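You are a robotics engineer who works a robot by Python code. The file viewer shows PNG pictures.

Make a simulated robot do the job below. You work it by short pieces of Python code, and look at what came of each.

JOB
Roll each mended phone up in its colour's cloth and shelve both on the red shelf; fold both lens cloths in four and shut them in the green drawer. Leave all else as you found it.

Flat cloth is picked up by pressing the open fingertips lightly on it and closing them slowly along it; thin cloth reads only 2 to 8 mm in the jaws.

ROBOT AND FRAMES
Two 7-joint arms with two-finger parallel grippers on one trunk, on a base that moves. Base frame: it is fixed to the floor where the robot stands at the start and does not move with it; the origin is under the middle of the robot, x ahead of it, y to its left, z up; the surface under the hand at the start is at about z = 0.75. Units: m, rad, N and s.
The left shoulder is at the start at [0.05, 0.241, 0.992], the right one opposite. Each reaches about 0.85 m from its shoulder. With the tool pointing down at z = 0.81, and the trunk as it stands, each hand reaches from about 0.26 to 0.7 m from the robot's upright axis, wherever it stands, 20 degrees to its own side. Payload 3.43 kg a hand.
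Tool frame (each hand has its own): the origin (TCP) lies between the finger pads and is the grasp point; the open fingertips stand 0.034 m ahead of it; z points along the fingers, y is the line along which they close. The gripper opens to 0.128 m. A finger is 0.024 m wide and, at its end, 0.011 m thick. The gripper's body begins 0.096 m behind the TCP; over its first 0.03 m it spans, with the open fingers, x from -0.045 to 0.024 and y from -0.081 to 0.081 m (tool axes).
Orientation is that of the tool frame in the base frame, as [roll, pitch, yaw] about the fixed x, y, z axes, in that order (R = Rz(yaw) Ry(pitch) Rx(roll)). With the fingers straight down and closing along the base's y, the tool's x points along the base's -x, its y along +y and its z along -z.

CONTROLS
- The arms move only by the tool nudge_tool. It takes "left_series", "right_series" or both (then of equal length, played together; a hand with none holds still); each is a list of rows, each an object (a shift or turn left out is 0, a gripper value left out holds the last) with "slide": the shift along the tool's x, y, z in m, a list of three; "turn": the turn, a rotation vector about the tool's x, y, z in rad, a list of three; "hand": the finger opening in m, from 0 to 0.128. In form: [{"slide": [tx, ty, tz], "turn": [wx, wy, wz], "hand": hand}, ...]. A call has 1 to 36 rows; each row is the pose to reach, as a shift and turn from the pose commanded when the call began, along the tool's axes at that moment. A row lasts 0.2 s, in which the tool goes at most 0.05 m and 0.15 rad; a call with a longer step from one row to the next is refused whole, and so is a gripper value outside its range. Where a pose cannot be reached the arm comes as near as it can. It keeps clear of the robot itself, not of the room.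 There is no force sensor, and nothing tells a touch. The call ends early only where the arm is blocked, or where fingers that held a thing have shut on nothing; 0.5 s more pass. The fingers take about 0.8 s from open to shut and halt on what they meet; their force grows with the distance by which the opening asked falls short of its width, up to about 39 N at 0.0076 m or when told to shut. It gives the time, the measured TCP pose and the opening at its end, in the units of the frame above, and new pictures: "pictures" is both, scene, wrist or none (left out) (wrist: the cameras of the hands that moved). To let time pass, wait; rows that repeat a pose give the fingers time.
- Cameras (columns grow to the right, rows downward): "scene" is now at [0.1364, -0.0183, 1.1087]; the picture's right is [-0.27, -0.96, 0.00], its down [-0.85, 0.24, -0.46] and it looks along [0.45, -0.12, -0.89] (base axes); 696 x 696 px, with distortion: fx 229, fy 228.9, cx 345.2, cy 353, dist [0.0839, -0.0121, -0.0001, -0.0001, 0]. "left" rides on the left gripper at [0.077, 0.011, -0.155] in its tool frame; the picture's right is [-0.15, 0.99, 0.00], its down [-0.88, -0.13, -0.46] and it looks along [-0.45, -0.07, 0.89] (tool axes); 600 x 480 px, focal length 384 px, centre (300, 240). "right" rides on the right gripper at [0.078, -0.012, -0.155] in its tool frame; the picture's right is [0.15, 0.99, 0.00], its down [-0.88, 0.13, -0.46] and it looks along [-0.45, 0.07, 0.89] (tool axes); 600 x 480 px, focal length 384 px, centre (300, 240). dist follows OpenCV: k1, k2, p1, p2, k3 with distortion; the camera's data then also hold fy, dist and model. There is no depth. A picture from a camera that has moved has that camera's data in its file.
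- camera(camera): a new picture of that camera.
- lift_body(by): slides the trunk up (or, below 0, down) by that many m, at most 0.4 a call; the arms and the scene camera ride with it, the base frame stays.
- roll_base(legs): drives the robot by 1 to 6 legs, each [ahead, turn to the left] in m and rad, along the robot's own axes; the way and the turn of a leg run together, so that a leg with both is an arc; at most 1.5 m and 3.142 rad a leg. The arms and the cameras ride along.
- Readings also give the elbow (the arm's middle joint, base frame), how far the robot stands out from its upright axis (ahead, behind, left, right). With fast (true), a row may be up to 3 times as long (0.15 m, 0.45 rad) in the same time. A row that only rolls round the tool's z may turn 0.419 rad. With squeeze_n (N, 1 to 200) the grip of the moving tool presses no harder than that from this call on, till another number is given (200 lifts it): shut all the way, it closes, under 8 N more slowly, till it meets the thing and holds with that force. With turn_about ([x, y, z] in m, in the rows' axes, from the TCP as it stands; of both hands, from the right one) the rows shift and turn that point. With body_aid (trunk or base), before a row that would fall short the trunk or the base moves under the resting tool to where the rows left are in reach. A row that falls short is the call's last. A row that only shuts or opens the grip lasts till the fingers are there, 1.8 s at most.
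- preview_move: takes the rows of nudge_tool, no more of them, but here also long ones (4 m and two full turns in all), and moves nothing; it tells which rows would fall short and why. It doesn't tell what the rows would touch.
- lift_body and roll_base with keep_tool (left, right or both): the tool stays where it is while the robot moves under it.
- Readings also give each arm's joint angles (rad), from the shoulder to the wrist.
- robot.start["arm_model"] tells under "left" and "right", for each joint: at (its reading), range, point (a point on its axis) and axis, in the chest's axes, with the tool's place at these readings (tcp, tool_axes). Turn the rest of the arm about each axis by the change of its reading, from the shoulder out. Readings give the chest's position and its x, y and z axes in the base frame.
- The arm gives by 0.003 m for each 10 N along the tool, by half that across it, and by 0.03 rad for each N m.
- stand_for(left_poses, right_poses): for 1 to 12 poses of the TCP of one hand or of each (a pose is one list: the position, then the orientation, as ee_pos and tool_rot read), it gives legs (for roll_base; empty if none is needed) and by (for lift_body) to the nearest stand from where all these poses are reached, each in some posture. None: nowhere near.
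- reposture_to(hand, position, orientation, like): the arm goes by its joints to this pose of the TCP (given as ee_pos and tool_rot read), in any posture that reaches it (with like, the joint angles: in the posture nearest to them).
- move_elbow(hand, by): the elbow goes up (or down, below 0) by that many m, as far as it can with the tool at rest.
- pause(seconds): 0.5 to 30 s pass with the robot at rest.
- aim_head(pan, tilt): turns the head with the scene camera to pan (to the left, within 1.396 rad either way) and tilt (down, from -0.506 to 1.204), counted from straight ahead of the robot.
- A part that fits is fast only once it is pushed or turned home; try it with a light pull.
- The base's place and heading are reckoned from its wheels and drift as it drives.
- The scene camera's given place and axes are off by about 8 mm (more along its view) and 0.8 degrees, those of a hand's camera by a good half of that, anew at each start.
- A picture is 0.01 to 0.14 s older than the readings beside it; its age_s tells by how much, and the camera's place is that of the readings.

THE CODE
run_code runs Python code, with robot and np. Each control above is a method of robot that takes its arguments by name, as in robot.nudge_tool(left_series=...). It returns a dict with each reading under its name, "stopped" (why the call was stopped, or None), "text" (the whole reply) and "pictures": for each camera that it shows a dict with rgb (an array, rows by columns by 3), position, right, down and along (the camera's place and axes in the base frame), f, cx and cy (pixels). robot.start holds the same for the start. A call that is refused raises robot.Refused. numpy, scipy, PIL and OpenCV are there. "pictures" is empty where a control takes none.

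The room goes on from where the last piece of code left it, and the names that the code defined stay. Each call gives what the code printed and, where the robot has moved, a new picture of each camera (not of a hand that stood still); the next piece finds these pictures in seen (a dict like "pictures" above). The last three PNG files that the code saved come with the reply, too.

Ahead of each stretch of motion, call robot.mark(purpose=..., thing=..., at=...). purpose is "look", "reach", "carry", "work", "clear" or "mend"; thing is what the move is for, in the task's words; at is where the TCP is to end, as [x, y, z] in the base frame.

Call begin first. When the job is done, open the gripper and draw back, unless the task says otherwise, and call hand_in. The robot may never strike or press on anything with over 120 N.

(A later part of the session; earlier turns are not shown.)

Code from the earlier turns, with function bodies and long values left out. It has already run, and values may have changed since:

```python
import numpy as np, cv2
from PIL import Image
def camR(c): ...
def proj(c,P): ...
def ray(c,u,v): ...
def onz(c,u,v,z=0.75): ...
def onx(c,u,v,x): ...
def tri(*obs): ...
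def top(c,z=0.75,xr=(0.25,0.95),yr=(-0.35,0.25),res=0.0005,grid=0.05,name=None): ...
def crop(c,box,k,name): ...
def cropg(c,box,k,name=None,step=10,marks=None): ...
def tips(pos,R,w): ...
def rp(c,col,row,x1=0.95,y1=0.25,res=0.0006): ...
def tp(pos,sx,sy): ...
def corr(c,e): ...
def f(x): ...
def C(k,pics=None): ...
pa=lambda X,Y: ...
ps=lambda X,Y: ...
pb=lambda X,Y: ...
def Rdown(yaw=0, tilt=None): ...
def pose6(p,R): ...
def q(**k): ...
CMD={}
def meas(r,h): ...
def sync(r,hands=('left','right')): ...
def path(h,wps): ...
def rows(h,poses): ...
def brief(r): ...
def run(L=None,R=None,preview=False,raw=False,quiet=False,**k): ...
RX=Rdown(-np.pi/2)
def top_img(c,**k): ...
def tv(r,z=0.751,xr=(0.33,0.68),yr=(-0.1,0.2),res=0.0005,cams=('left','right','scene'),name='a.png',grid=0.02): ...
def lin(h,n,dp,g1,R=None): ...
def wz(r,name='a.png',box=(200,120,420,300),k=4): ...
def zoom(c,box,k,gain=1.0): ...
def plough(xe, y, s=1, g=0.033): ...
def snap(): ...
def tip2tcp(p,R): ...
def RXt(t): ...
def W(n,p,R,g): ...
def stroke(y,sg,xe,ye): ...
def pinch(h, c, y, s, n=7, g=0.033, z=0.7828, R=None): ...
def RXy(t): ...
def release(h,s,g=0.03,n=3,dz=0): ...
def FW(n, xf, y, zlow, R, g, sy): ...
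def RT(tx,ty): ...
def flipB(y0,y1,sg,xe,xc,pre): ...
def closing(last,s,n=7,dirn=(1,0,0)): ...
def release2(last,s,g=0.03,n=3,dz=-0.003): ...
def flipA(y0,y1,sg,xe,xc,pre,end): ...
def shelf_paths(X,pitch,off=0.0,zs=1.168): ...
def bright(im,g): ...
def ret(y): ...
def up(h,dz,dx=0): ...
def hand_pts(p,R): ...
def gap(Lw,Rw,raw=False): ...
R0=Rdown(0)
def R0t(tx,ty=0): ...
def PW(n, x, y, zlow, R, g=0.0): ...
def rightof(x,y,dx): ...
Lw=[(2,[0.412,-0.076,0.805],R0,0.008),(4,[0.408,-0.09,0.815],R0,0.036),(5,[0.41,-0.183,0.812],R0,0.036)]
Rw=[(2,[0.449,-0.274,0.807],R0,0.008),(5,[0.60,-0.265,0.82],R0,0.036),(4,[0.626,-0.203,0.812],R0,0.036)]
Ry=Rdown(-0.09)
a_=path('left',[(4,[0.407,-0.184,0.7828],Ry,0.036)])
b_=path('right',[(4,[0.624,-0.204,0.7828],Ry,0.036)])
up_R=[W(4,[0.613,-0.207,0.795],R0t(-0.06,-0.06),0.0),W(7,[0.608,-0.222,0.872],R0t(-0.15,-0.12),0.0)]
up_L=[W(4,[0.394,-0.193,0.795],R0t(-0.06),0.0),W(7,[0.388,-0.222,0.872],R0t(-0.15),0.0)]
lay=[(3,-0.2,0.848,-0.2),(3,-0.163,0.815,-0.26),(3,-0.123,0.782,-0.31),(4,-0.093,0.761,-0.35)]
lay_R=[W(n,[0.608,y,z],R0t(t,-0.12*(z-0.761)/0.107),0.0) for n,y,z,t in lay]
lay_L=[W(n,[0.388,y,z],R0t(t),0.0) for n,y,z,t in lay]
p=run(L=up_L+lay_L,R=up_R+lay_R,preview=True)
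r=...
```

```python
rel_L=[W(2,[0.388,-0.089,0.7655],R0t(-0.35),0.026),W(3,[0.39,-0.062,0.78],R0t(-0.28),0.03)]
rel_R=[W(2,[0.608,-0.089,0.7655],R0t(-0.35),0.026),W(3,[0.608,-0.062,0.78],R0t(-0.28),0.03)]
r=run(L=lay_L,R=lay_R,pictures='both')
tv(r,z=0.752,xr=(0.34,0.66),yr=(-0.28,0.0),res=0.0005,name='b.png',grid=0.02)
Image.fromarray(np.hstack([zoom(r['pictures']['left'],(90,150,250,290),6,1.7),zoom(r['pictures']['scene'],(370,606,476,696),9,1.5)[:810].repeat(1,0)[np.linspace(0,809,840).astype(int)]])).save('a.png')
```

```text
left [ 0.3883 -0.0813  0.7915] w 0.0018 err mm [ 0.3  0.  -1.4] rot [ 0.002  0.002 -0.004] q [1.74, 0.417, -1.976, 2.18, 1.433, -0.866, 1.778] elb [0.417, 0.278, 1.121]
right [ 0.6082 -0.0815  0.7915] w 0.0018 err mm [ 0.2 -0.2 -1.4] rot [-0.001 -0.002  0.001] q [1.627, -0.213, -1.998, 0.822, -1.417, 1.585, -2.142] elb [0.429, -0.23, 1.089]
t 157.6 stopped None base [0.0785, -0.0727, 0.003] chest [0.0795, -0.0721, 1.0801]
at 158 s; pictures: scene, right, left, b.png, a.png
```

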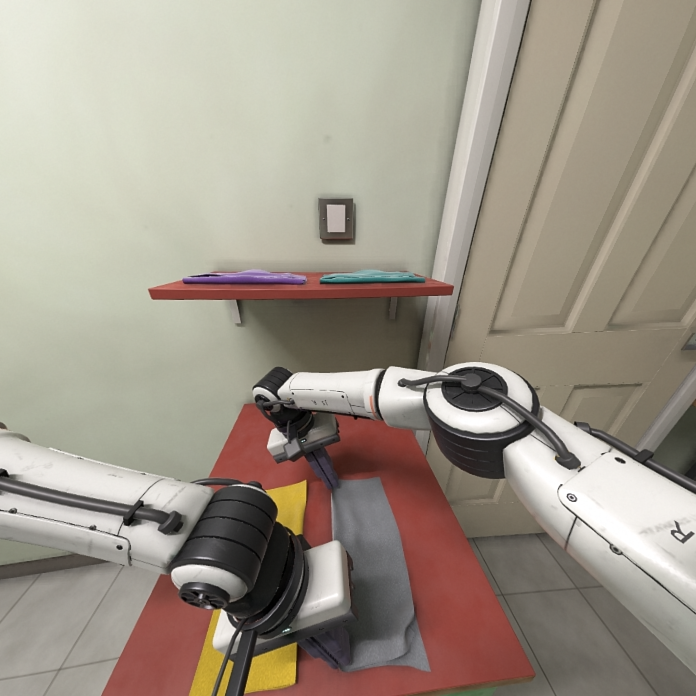

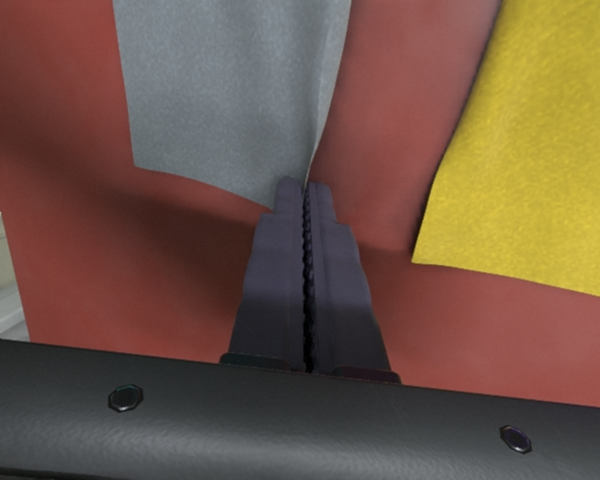

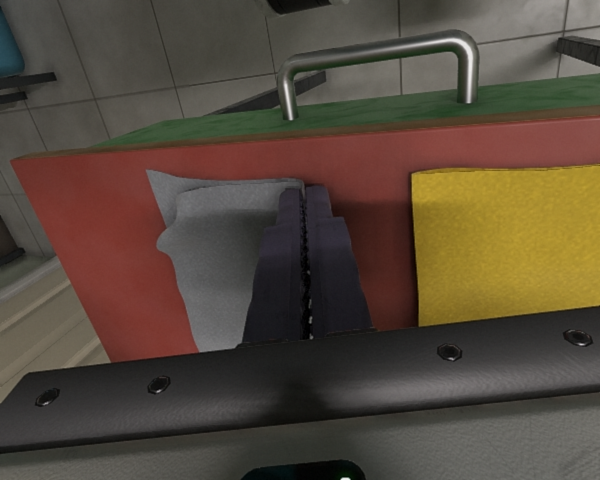

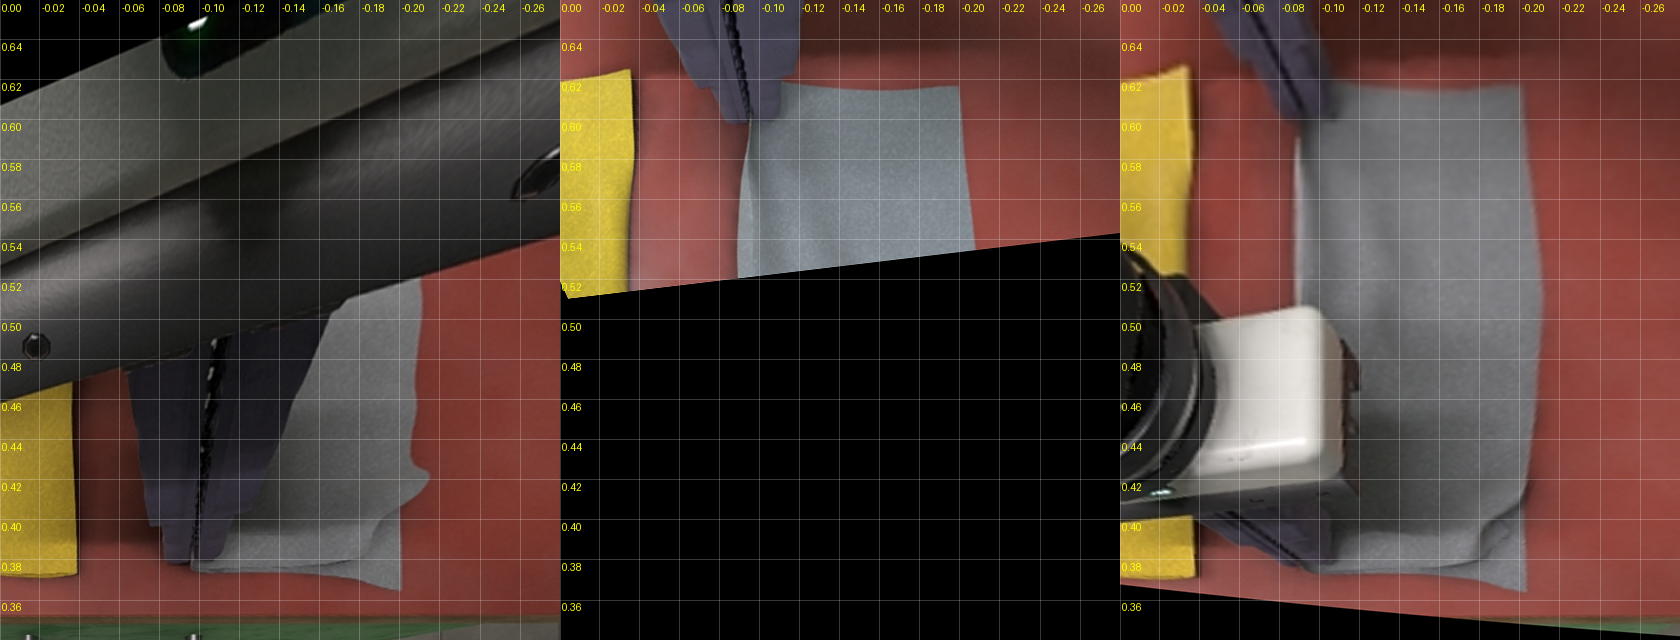

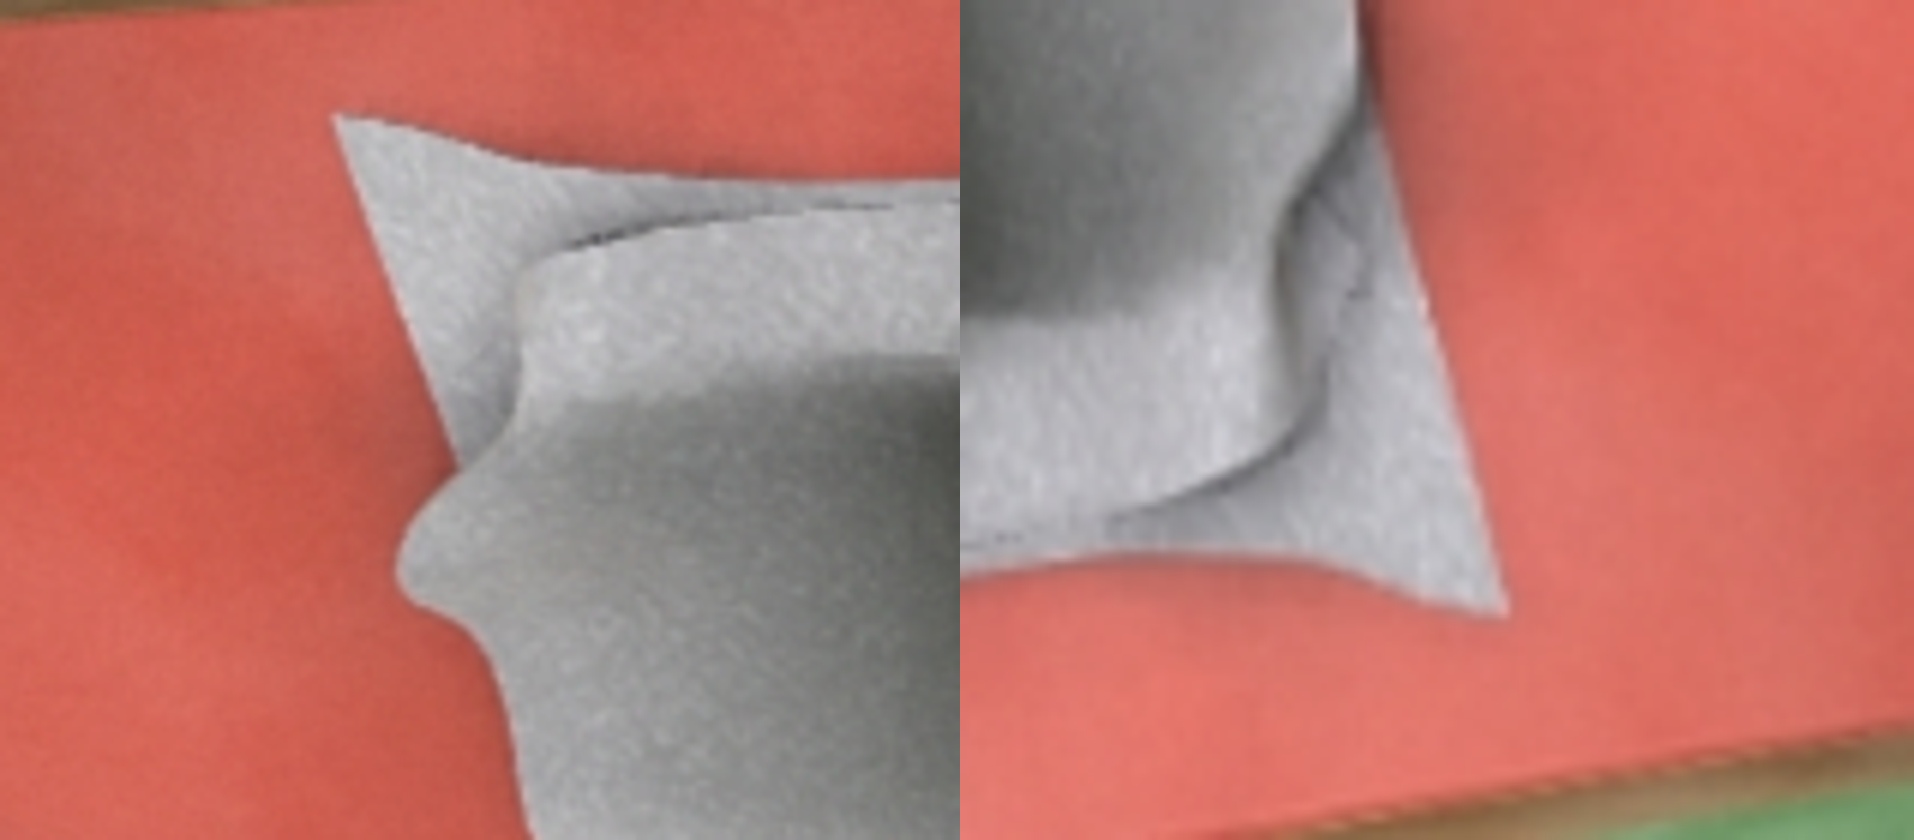

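```python
robot.mark(purpose="mend",thing="pleated corner of the grey lens cloth",at=[0.385,-0.19,0.82])
Rc=R0t(0.35)
def FWy(n,x,y,zlow,R,g,sy=-1):
    # (x,y): middle of the working finger's outer end edge
    e=R@np.array([0,sy*(g/2+0.011),0.034])
    low=min((R@np.array([sx*0.012,sy*(g/2+d),0.034]))[2] for sx in(-1,1) for d in(0,0.011))
    return (n,np.array([x-e[0],y-e[1],zlow-low]),R,g)
Rw=rel_R[:1]+[W(2,[0.608,-0.07,0.785],R0t(-0.3),0.03),W(6,[0.59,-0.2,0.80],R0t(0.15),0.04),FWy(7,0.39,-0.225,0.78,Rc,0.04)]
Lw=[(17,None,None,None)]
print(gap(Lw,Rw)); p=run(R=Rw,preview=True)
if 'every row is in reach' in p['text'] and gap(Lw,Rw).min()>0.018:
    r=run(R=Rw,pictures='both')
    tv(r,z=0.753,xr=(0.345,0.45),yr=(-0.24,-0.14),res=0.00016,name='b.png',grid=0.01)
    Image.fromarray(zoom(r['pictures']['right'],(220,90,420,260),6,1.5)).save('a.png')
```

```text
[0.073 0.073 0.072 0.073 0.069 0.07  0.068 0.072 0.094 0.108 0.107 0.105 0.088 0.064 0.046 0.048 0.05 ]
right 17 max step 0.0417 0.075
every row is in reach
left [ 0.3885 -0.0812  0.7916] w 0.0018 err mm [ 0.5  0.1 -1.3] rot [ 0.004  0.002 -0.002] q [1.742, 0.417, -1.974, 2.182, 1.436, -0.869, 1.778] elb [0.417, 0.278, 1.121]
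right [ 0.3904 -0.2075  0.8218] w 0.0408 err mm [ 0.4  0.  -0.8] rot [ 0.003 -0.004 -0.004] q [1.742, 1.038, -1.906, 2.382, -1.56, 1.037, -1.834] elb [0.302, -0.571, 1.102]
t 161.5 stopped None base [0.0785, -0.0727, 0.003] chest [0.0796, -0.0719, 1.0792]
Traceback (most recent call last):
  File "code65", line 14, in <module>
    tv(r,z=0.753,xr=(0.345,0.45),yr=(-0.24,-0.14),res=0.00016,name='b.png',grid=0.01)
    ~~^^^^^^^^^^^^^^^^^^^^^^^^^^^^^^^^^^^^^^^^^^^^^^^^^^^^^^^^^^^^^^^^^^^^^^^^^^^^^^^
  File "code17", line 12, in tv
    Image.fromarray(np.hstack([top_img(C(k,r['pictures'] if r is not None else None),z=z,xr=xr,yr=yr,res=res,grid=grid) for k in cams])).save(name)
                                       ~^^^^^^^^^^^^^^^^^^^^^^^^^^^^^^^^^^^^^^^^^^^^
  File "code7", line 8, in C
    def C(k,pics=None): return corr((pics or seen)[k],ERR[k])
                                    ~~~~~~~~~~~~~~^^^
KeyError: 'left'
at 161 s; pictures: scene, right
```

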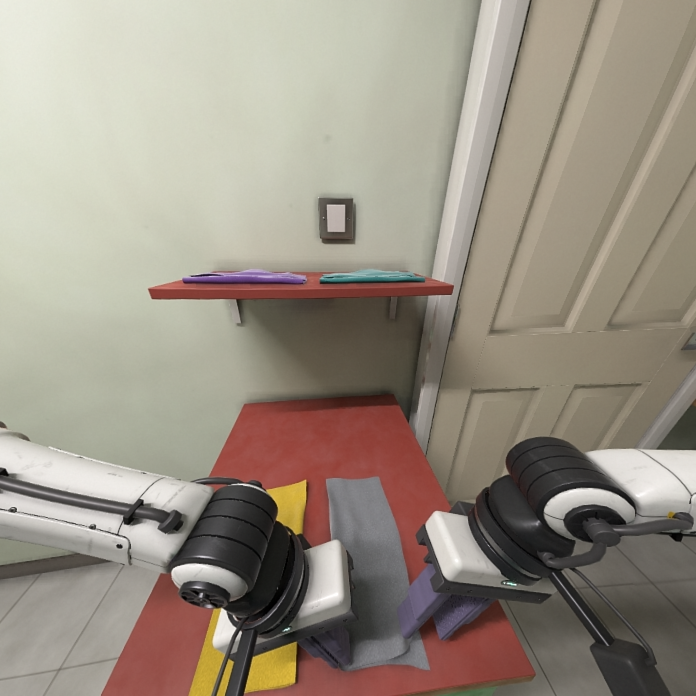

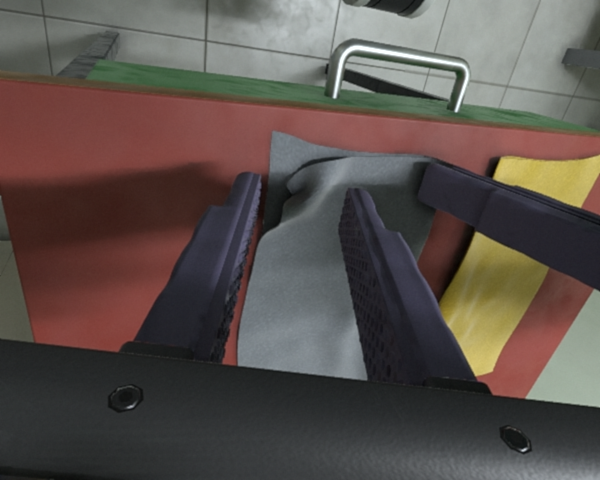

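```python
rr=snap()
tv(rr,z=0.753,xr=(0.345,0.45),yr=(-0.24,-0.14),res=0.00016,name='b.png',grid=0.01)
Image.fromarray(zoom(rr['pictures']['right'],(240,115,390,255),8,1.7)).save('a.png')
```

```text
at 161 s; pictures: b.png, a.png
```

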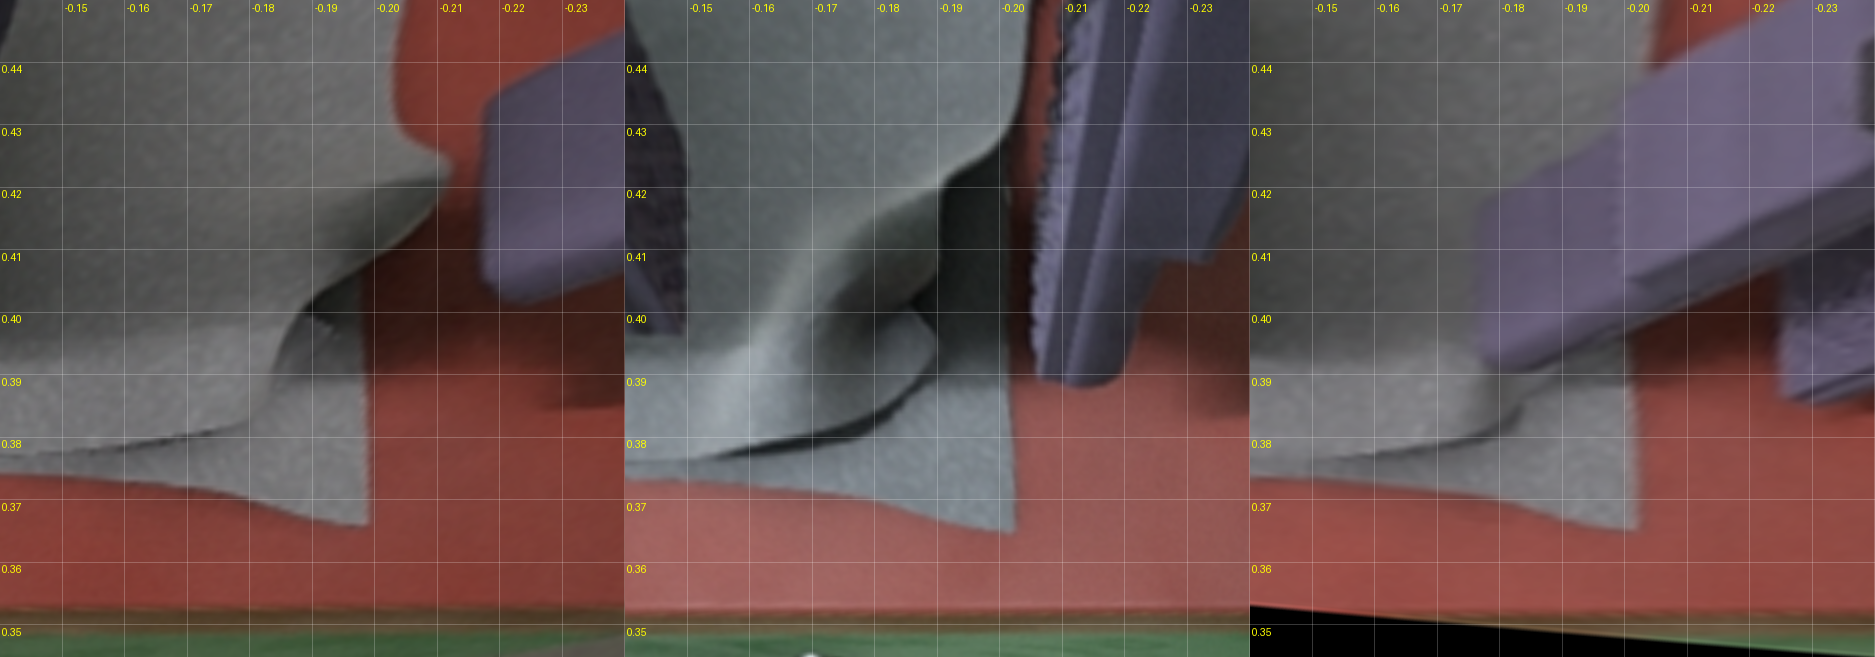

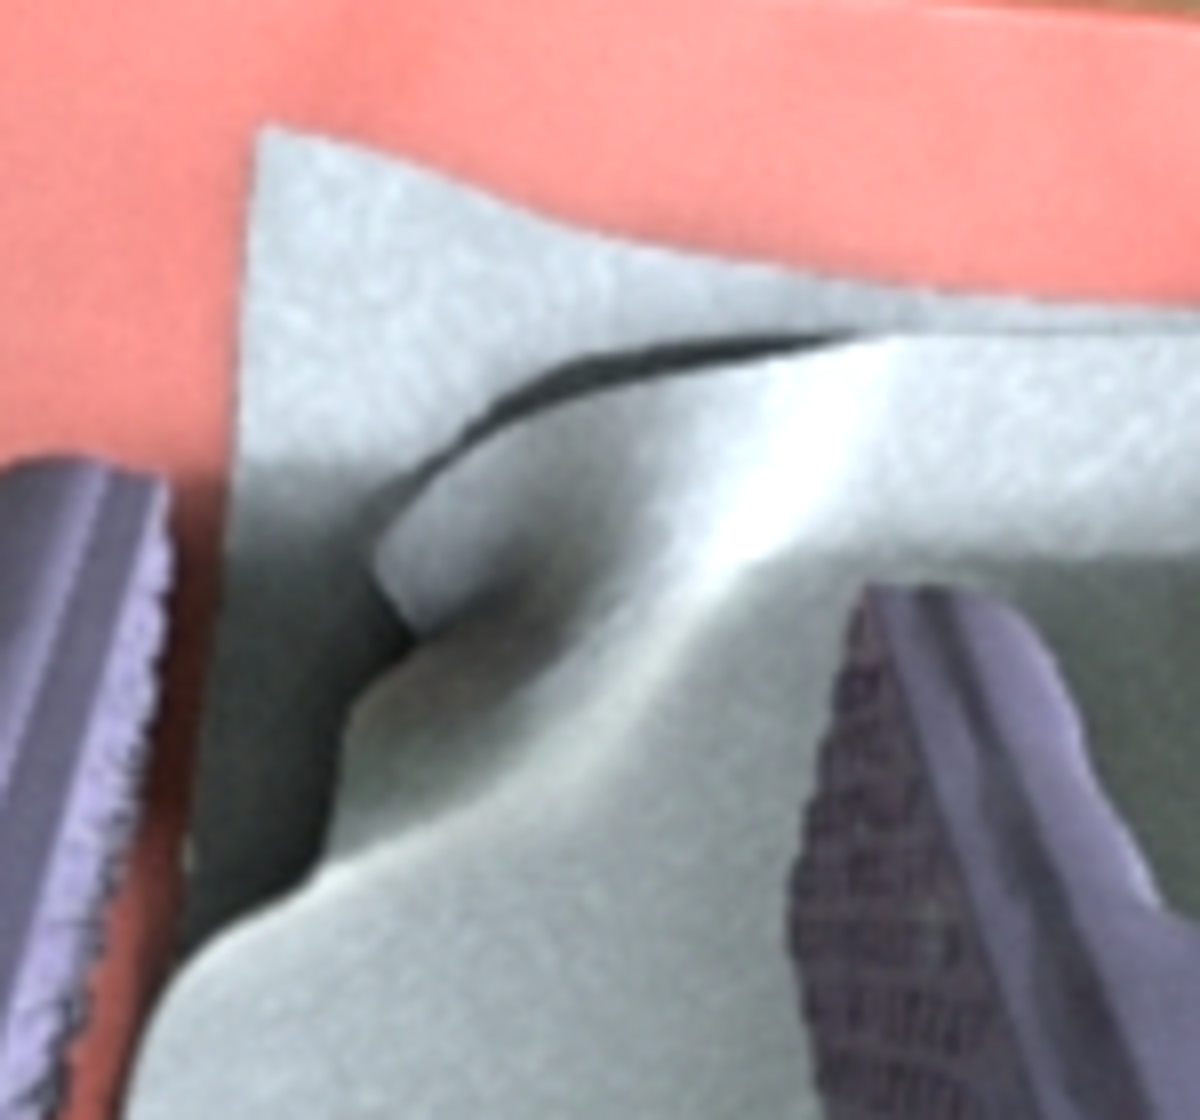

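```python
Lw=rel_L+[W(10,[0.42,0.07,0.82],RX,0.036),(2,None,None,None)]
Rw=[(5,[0.395,-0.215,0.83],R0t(0.25),0.037),(10,[0.4135,-0.182,0.815],RX,0.037),(2,[0.4135,-0.181,0.808],RX,0.037)]
Lw=rel_L+[W(12,[0.42,0.07,0.82],RX,0.036)]
Rw=[(3,[0.397,-0.222,0.83],Rdown(-0.2,[0.25,0,0]),0.037),(7,[0.41,-0.215,0.83],Rdown(-1.0,[0.1,0,0]),0.037),(5,[0.4135,-0.183,0.812],RX,0.037),(4,[0.4135,-0.181,0.7838],RX,0.037)]
Lw+=[(2,None,None,None)]
print(gap(Lw,Rw)); p=run(L=Lw,R=Rw,preview=True)
if 'every row is in reach' in p['text'] and gap(Lw,Rw).min()>0.018:
    r=run(L=Lw,R=Rw,pictures='both')
    Image.fromarray(zoom(r['pictures']['right'],(200,110,400,270),6,1.6)).save('a.png')
```

```text
[0.053 0.057 0.054 0.054 0.058 0.057 0.064 0.078 0.076 0.069 0.069 0.074 0.085 0.082 0.088 0.098 0.104 0.103 0.103]
left 19 max step 0.0148 0.133
right 19 max step 0.0098 0.116
every row is in reach
left [0.4199 0.0698 0.8527] w 0.0369 err mm [-0.1 -0.2 -1.3] rot [-0.004  0.004 -0.002] q [1.934, 0.707, -1.934, 2.217, 1.728, -1.309, -0.134] elb [0.363, 0.356, 1.162]
right [ 0.4146 -0.1808  0.7858] w 0.0369 err mm [1.1 0.2 2. ] rot [-0.002  0.006  0.   ] q [1.749, 0.565, -1.97, 2.166, -1.609, 1.239, 0.005] elb [0.398, -0.463, 1.121]
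t 166.3 stopped None base [0.0785, -0.0727, 0.003] chest [0.0791, -0.0719, 1.0807]
at 166 s; pictures: scene, right, left, a.png
```

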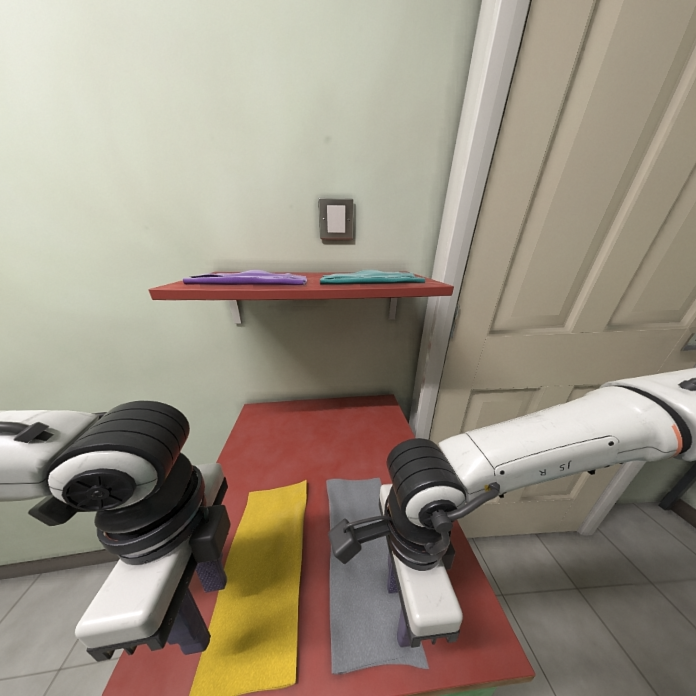

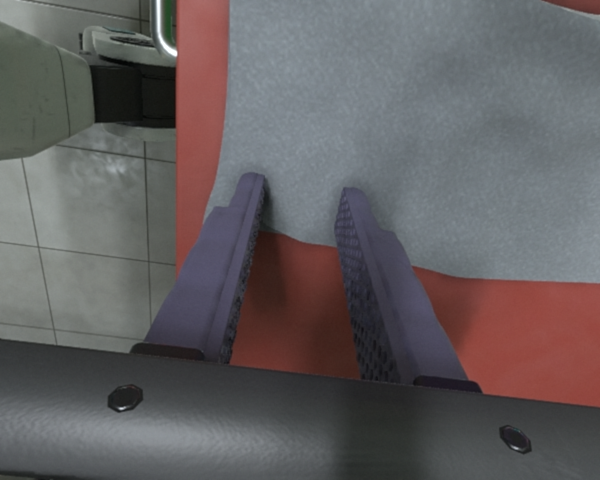

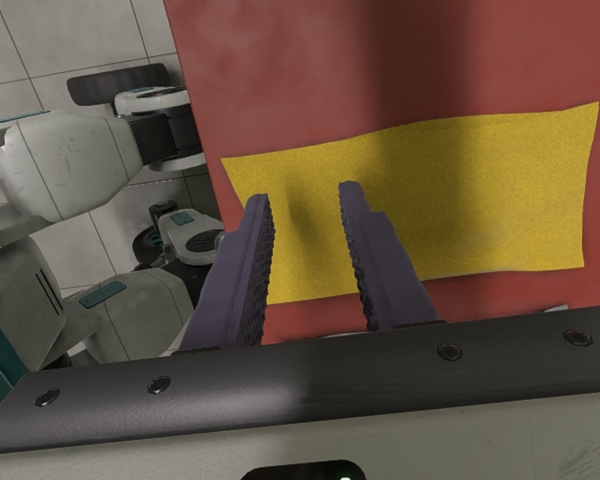

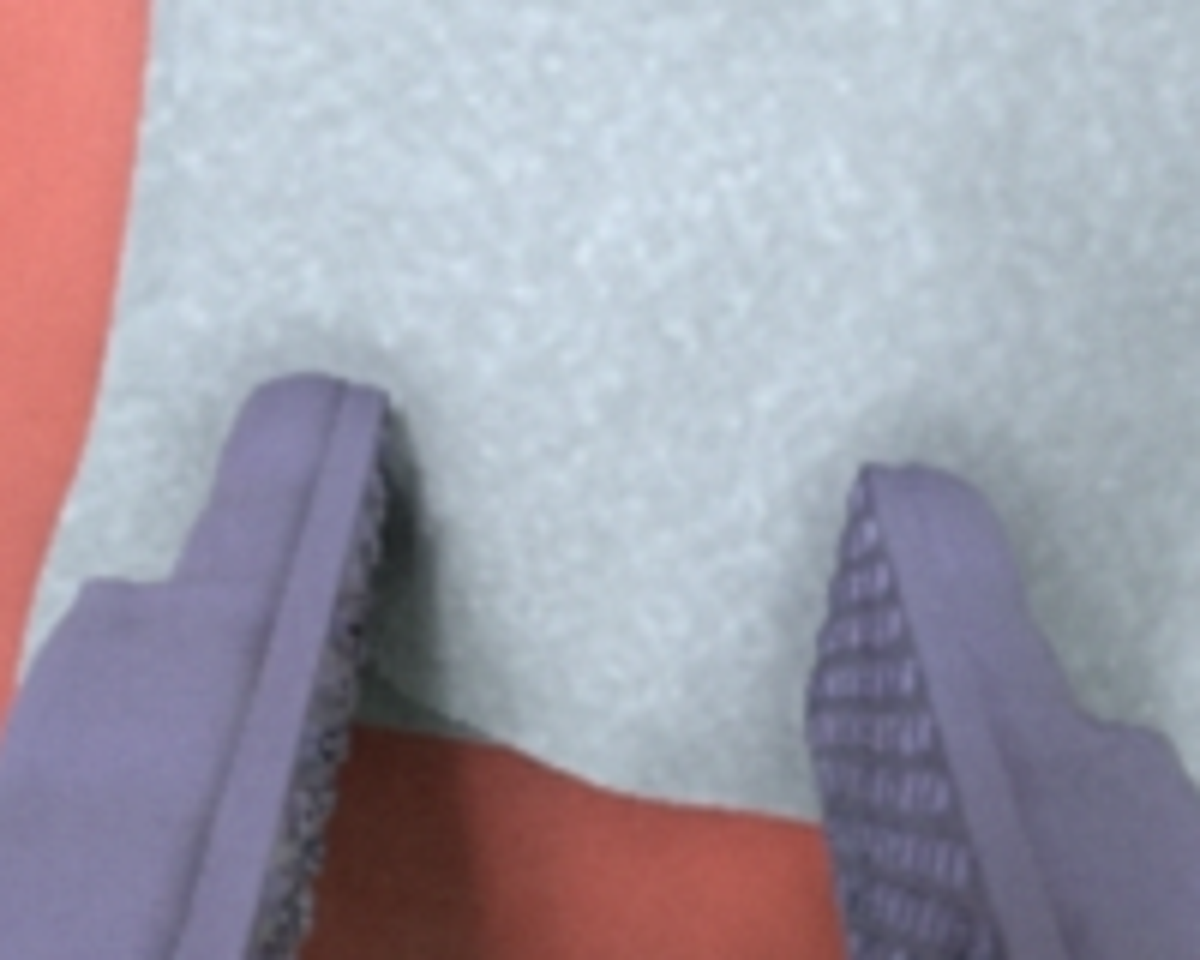

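```python
tv(None,z=0.753,xr=(0.345,0.46),yr=(-0.23,-0.13),res=0.00016,name='b.png',grid=0.01,cams=('right','scene'))
Image.fromarray(zoom(seen['scene'],(360,620,450,690),12,1.6)).save('a.png')
```

```text
at 166 s; pictures: b.png, a.png
```

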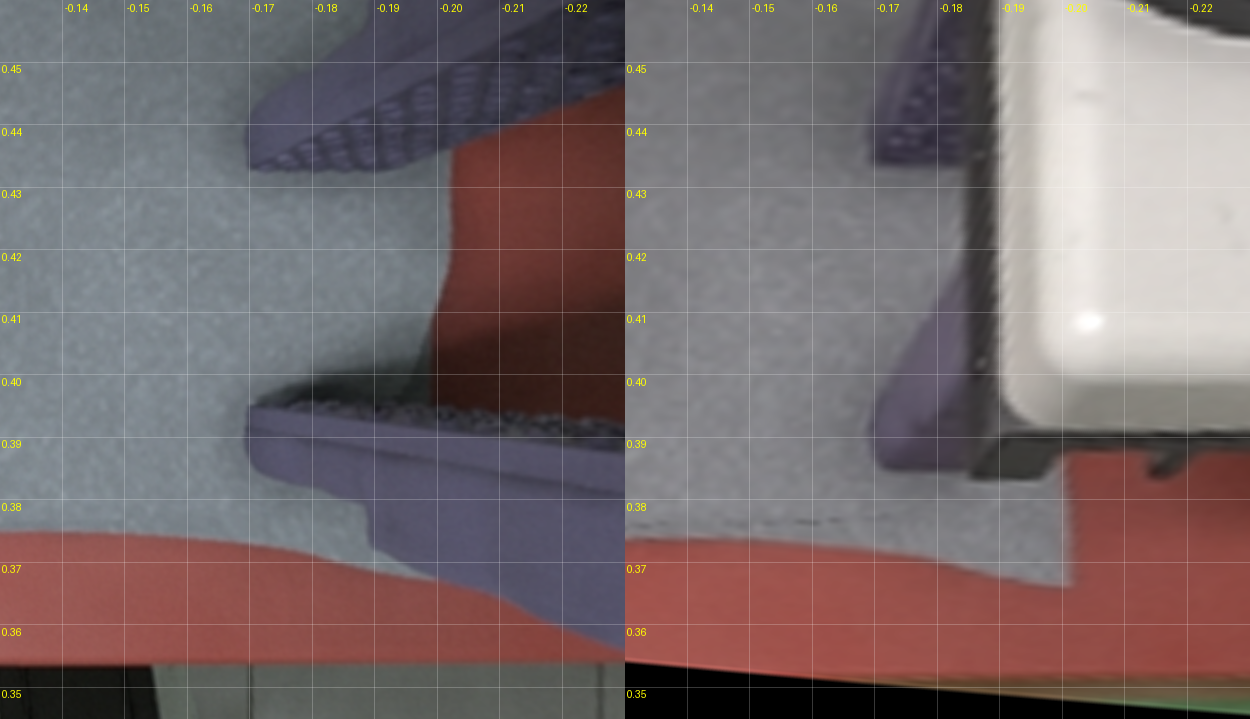

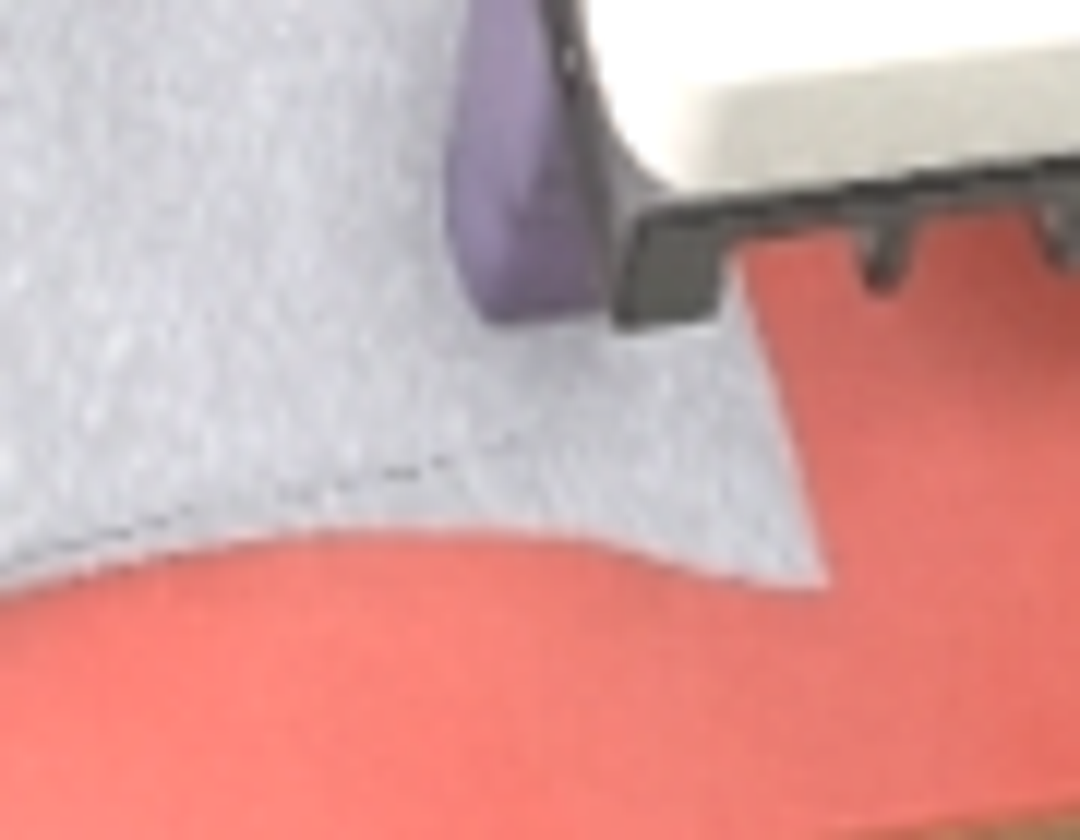

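```python
p0=CMD['right'][0]
Rp_=[(p0+np.array([-0.013,-0.004,0])*i/5,RX,0.037+0.026*i/5) for i in range(1,6)]
Rp_+=[Rp_[-1]]*2
p1=Rp_[-1][0]
Rp_+=[(p1+np.array([0,0,dz]),RX,0.063) for dz in(0.006,0.016,0.028,0.036)]
r=run(R=Rp_,raw=True,pictures='both')
tv(r,z=0.753,xr=(0.345,0.46),yr=(-0.23,-0.13),res=0.00016,name='b.png',grid=0.01,cams=('right','scene'))
Image.fromarray(zoom(r['pictures']['right'],(200,110,400,270),6,1.6)).save('a.png')
```

```text
left [0.4202 0.0698 0.8529] w 0.0369 err mm [ 0.2 -0.2 -1.1] rot [-0.004  0.006  0.   ] q [1.936, 0.707, -1.932, 2.217, 1.73, -1.311, -0.134] elb [0.363, 0.357, 1.162]
right [ 0.4012 -0.1847  0.8192] w 0.0627 err mm [ 0.7  0.3 -0.6] rot [-0.002  0.004  0.   ] q [1.812, 0.602, -1.913, 2.239, -1.534, 1.292, 0.024] elb [0.39, -0.473, 1.138]
t 168.9 stopped None base [0.0785, -0.0727, 0.003] chest [0.0795, -0.072, 1.0807]
at 169 s; pictures: scene, right, b.png, a.png
```

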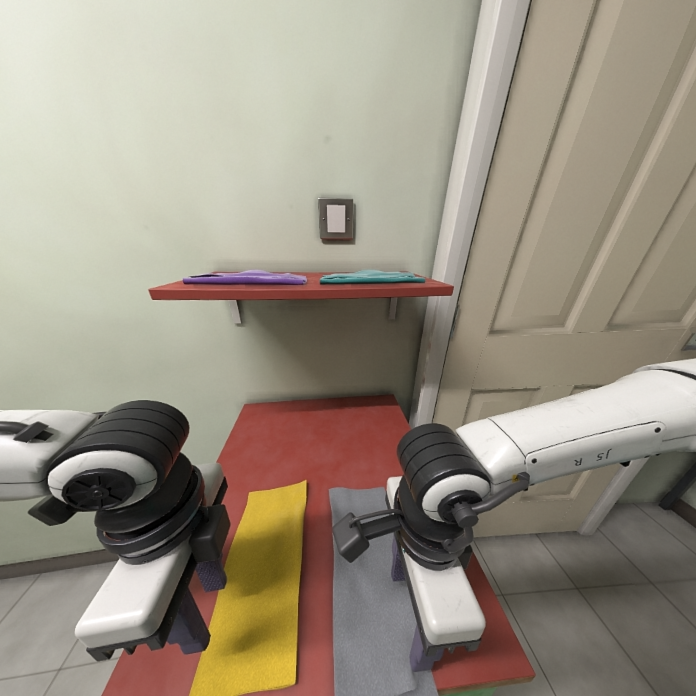

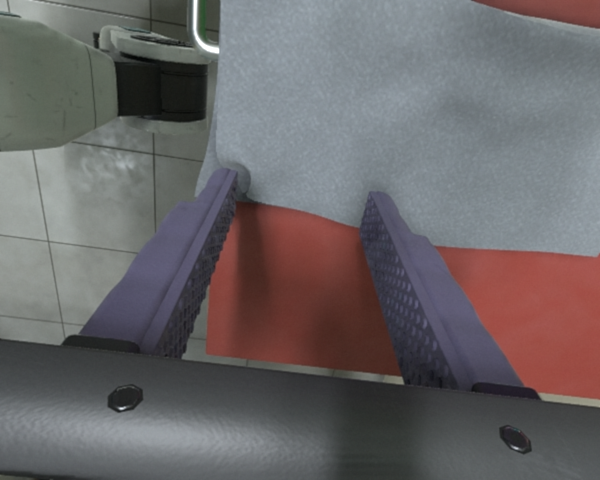

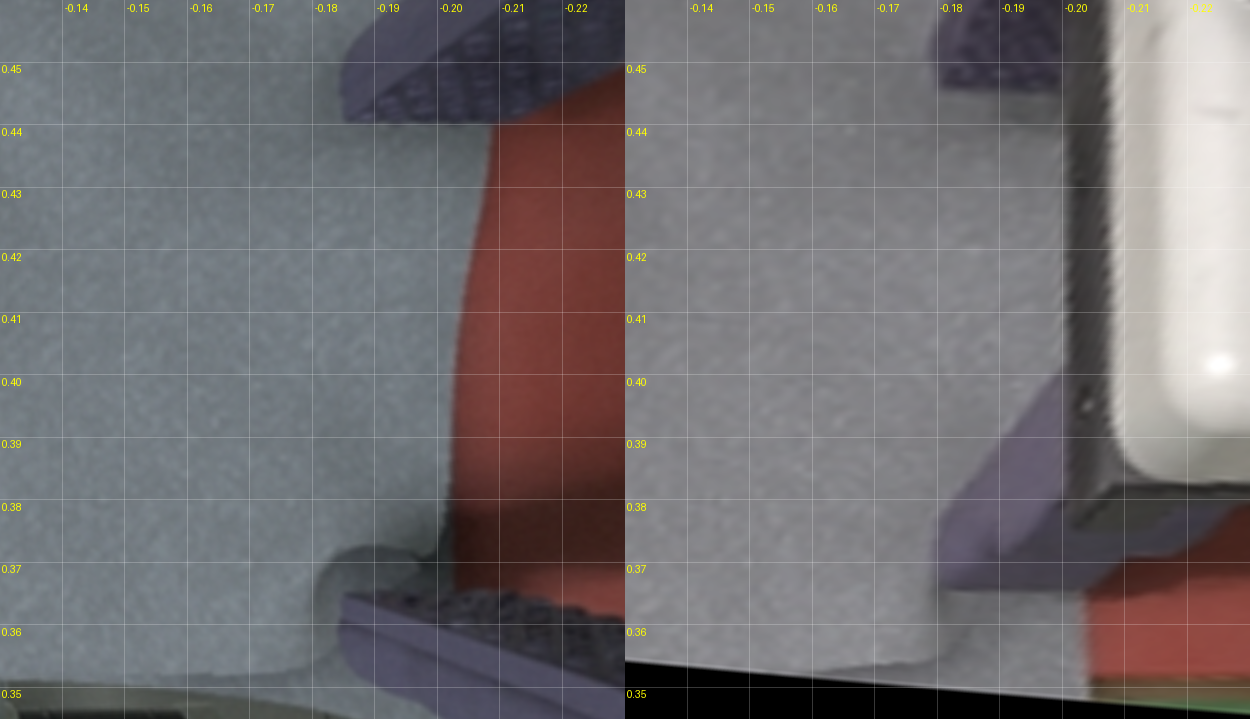

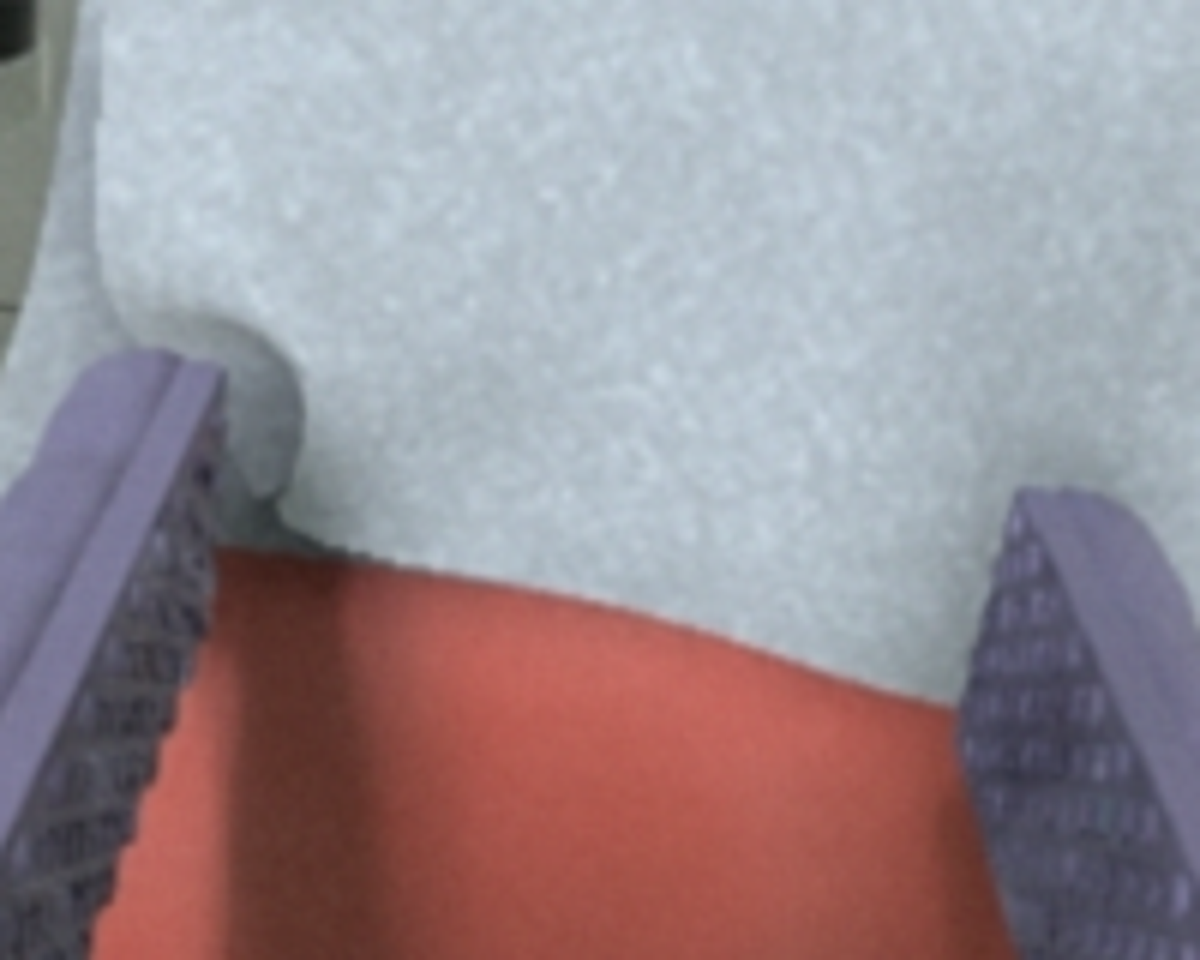

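```python
robot.mark(purpose="mend",thing="pleated corner of the grey lens cloth",at=[0.578,-0.187,0.783])
Lw=[(5,[0.545,0.02,0.84],RX,0.01),(6,[0.555,-0.185,0.812],RX,0.0),(4,[0.555,-0.192,0.782],RX,0.0)]
Rw=[(6,[0.36,-0.197,0.818],RX,0.0),(5,[0.3565,-0.198,0.80],RX,0.0),(4,[0.3565,-0.198,0.7842],RX,0.0)]
print(gap(Lw,Rw)); p=run(L=Lw,R=Rw,preview=True)
if 'every row is in reach' in p['text'] and gap(Lw,Rw).min()>0.018:
    r=run(L=Lw,R=Rw,pictures='both')
    Image.fromarray(zoom(r['pictures']['right'],(220,130,400,270),6,1.6)).save('a.png')
```

```text
[0.107 0.102 0.099 0.1   0.099 0.089 0.081 0.051 0.038 0.039 0.041 0.039 0.038 0.037 0.037]
left 15 max step 0.0465 0.0
right 15 max step 0.0102 0.0
every row is in reach
left [ 0.5554 -0.1924  0.7857] w 0.0 err mm [ 0.4 -0.4  3.7] rot [ 0.004 -0.004 -0.002] q [1.607, -0.267, -1.878, 0.935, 1.791, -1.34, -0.401] elb [0.423, 0.069, 1.086]
right [ 0.3568 -0.1976  0.7853] w 0.0 err mm [0.3 0.4 1.1] rot [ 0.    -0.004  0.   ] q [1.744, 0.628, -1.993, 2.389, -1.714, 1.251, 0.185] elb [0.389, -0.481, 1.118]
t 172.3 stopped None base [0.0784, -0.0727, 0.003] chest [0.0787, -0.0717, 1.081]
at 172 s; pictures: scene, right, left, a.png
```

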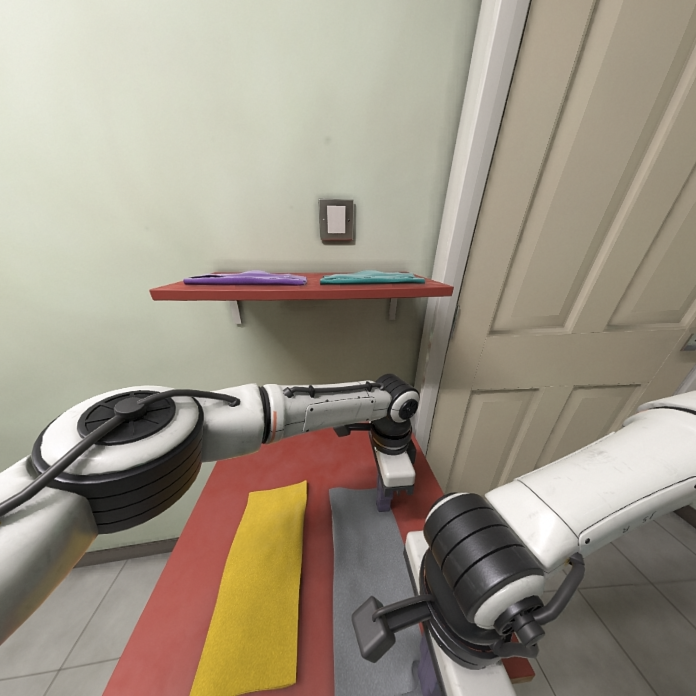

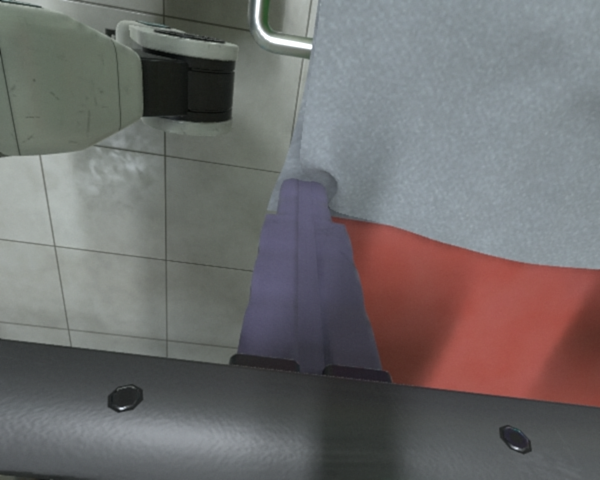

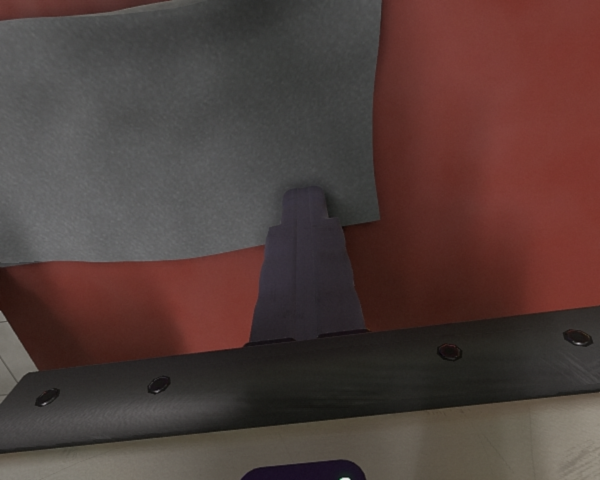

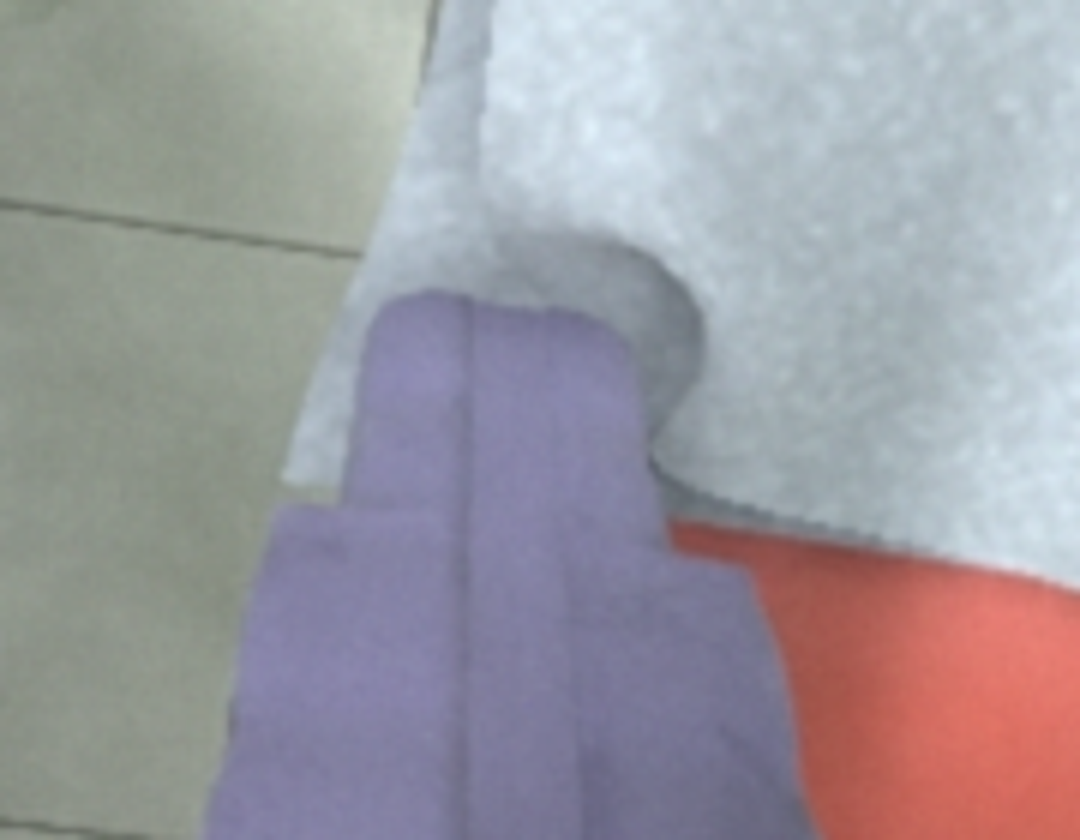

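```python
r=run(L=[(6,[0.583,-0.189,0.782],RX,0.0)],R=[(6,None,None,None)],pictures='both')
Image.fromarray(zoom(r['pictures']['right'],(220,130,400,270),6,1.6)).save('a.png')
```

```text
left [ 0.5799 -0.1905  0.7857] w 0.0 err mm [-3.1 -1.5  3.7] rot [-0.002  0.007 -0.004] q [1.573, -0.314, -1.861, 0.756, 1.794, -1.377, -0.529] elb [0.418, 0.055, 1.075]
right [ 0.3577 -0.1973  0.7853] w 0.0 err mm [1.2 0.7 1.1] rot [ 0.002 -0.011 -0.002] q [1.745, 0.628, -1.993, 2.389, -1.719, 1.251, 0.187] elb [0.389, -0.48, 1.118]
t 174.0 stopped None base [0.0784, -0.0727, 0.003] chest [0.0783, -0.0718, 1.0807]
at 174 s; pictures: scene, left, a.png
```

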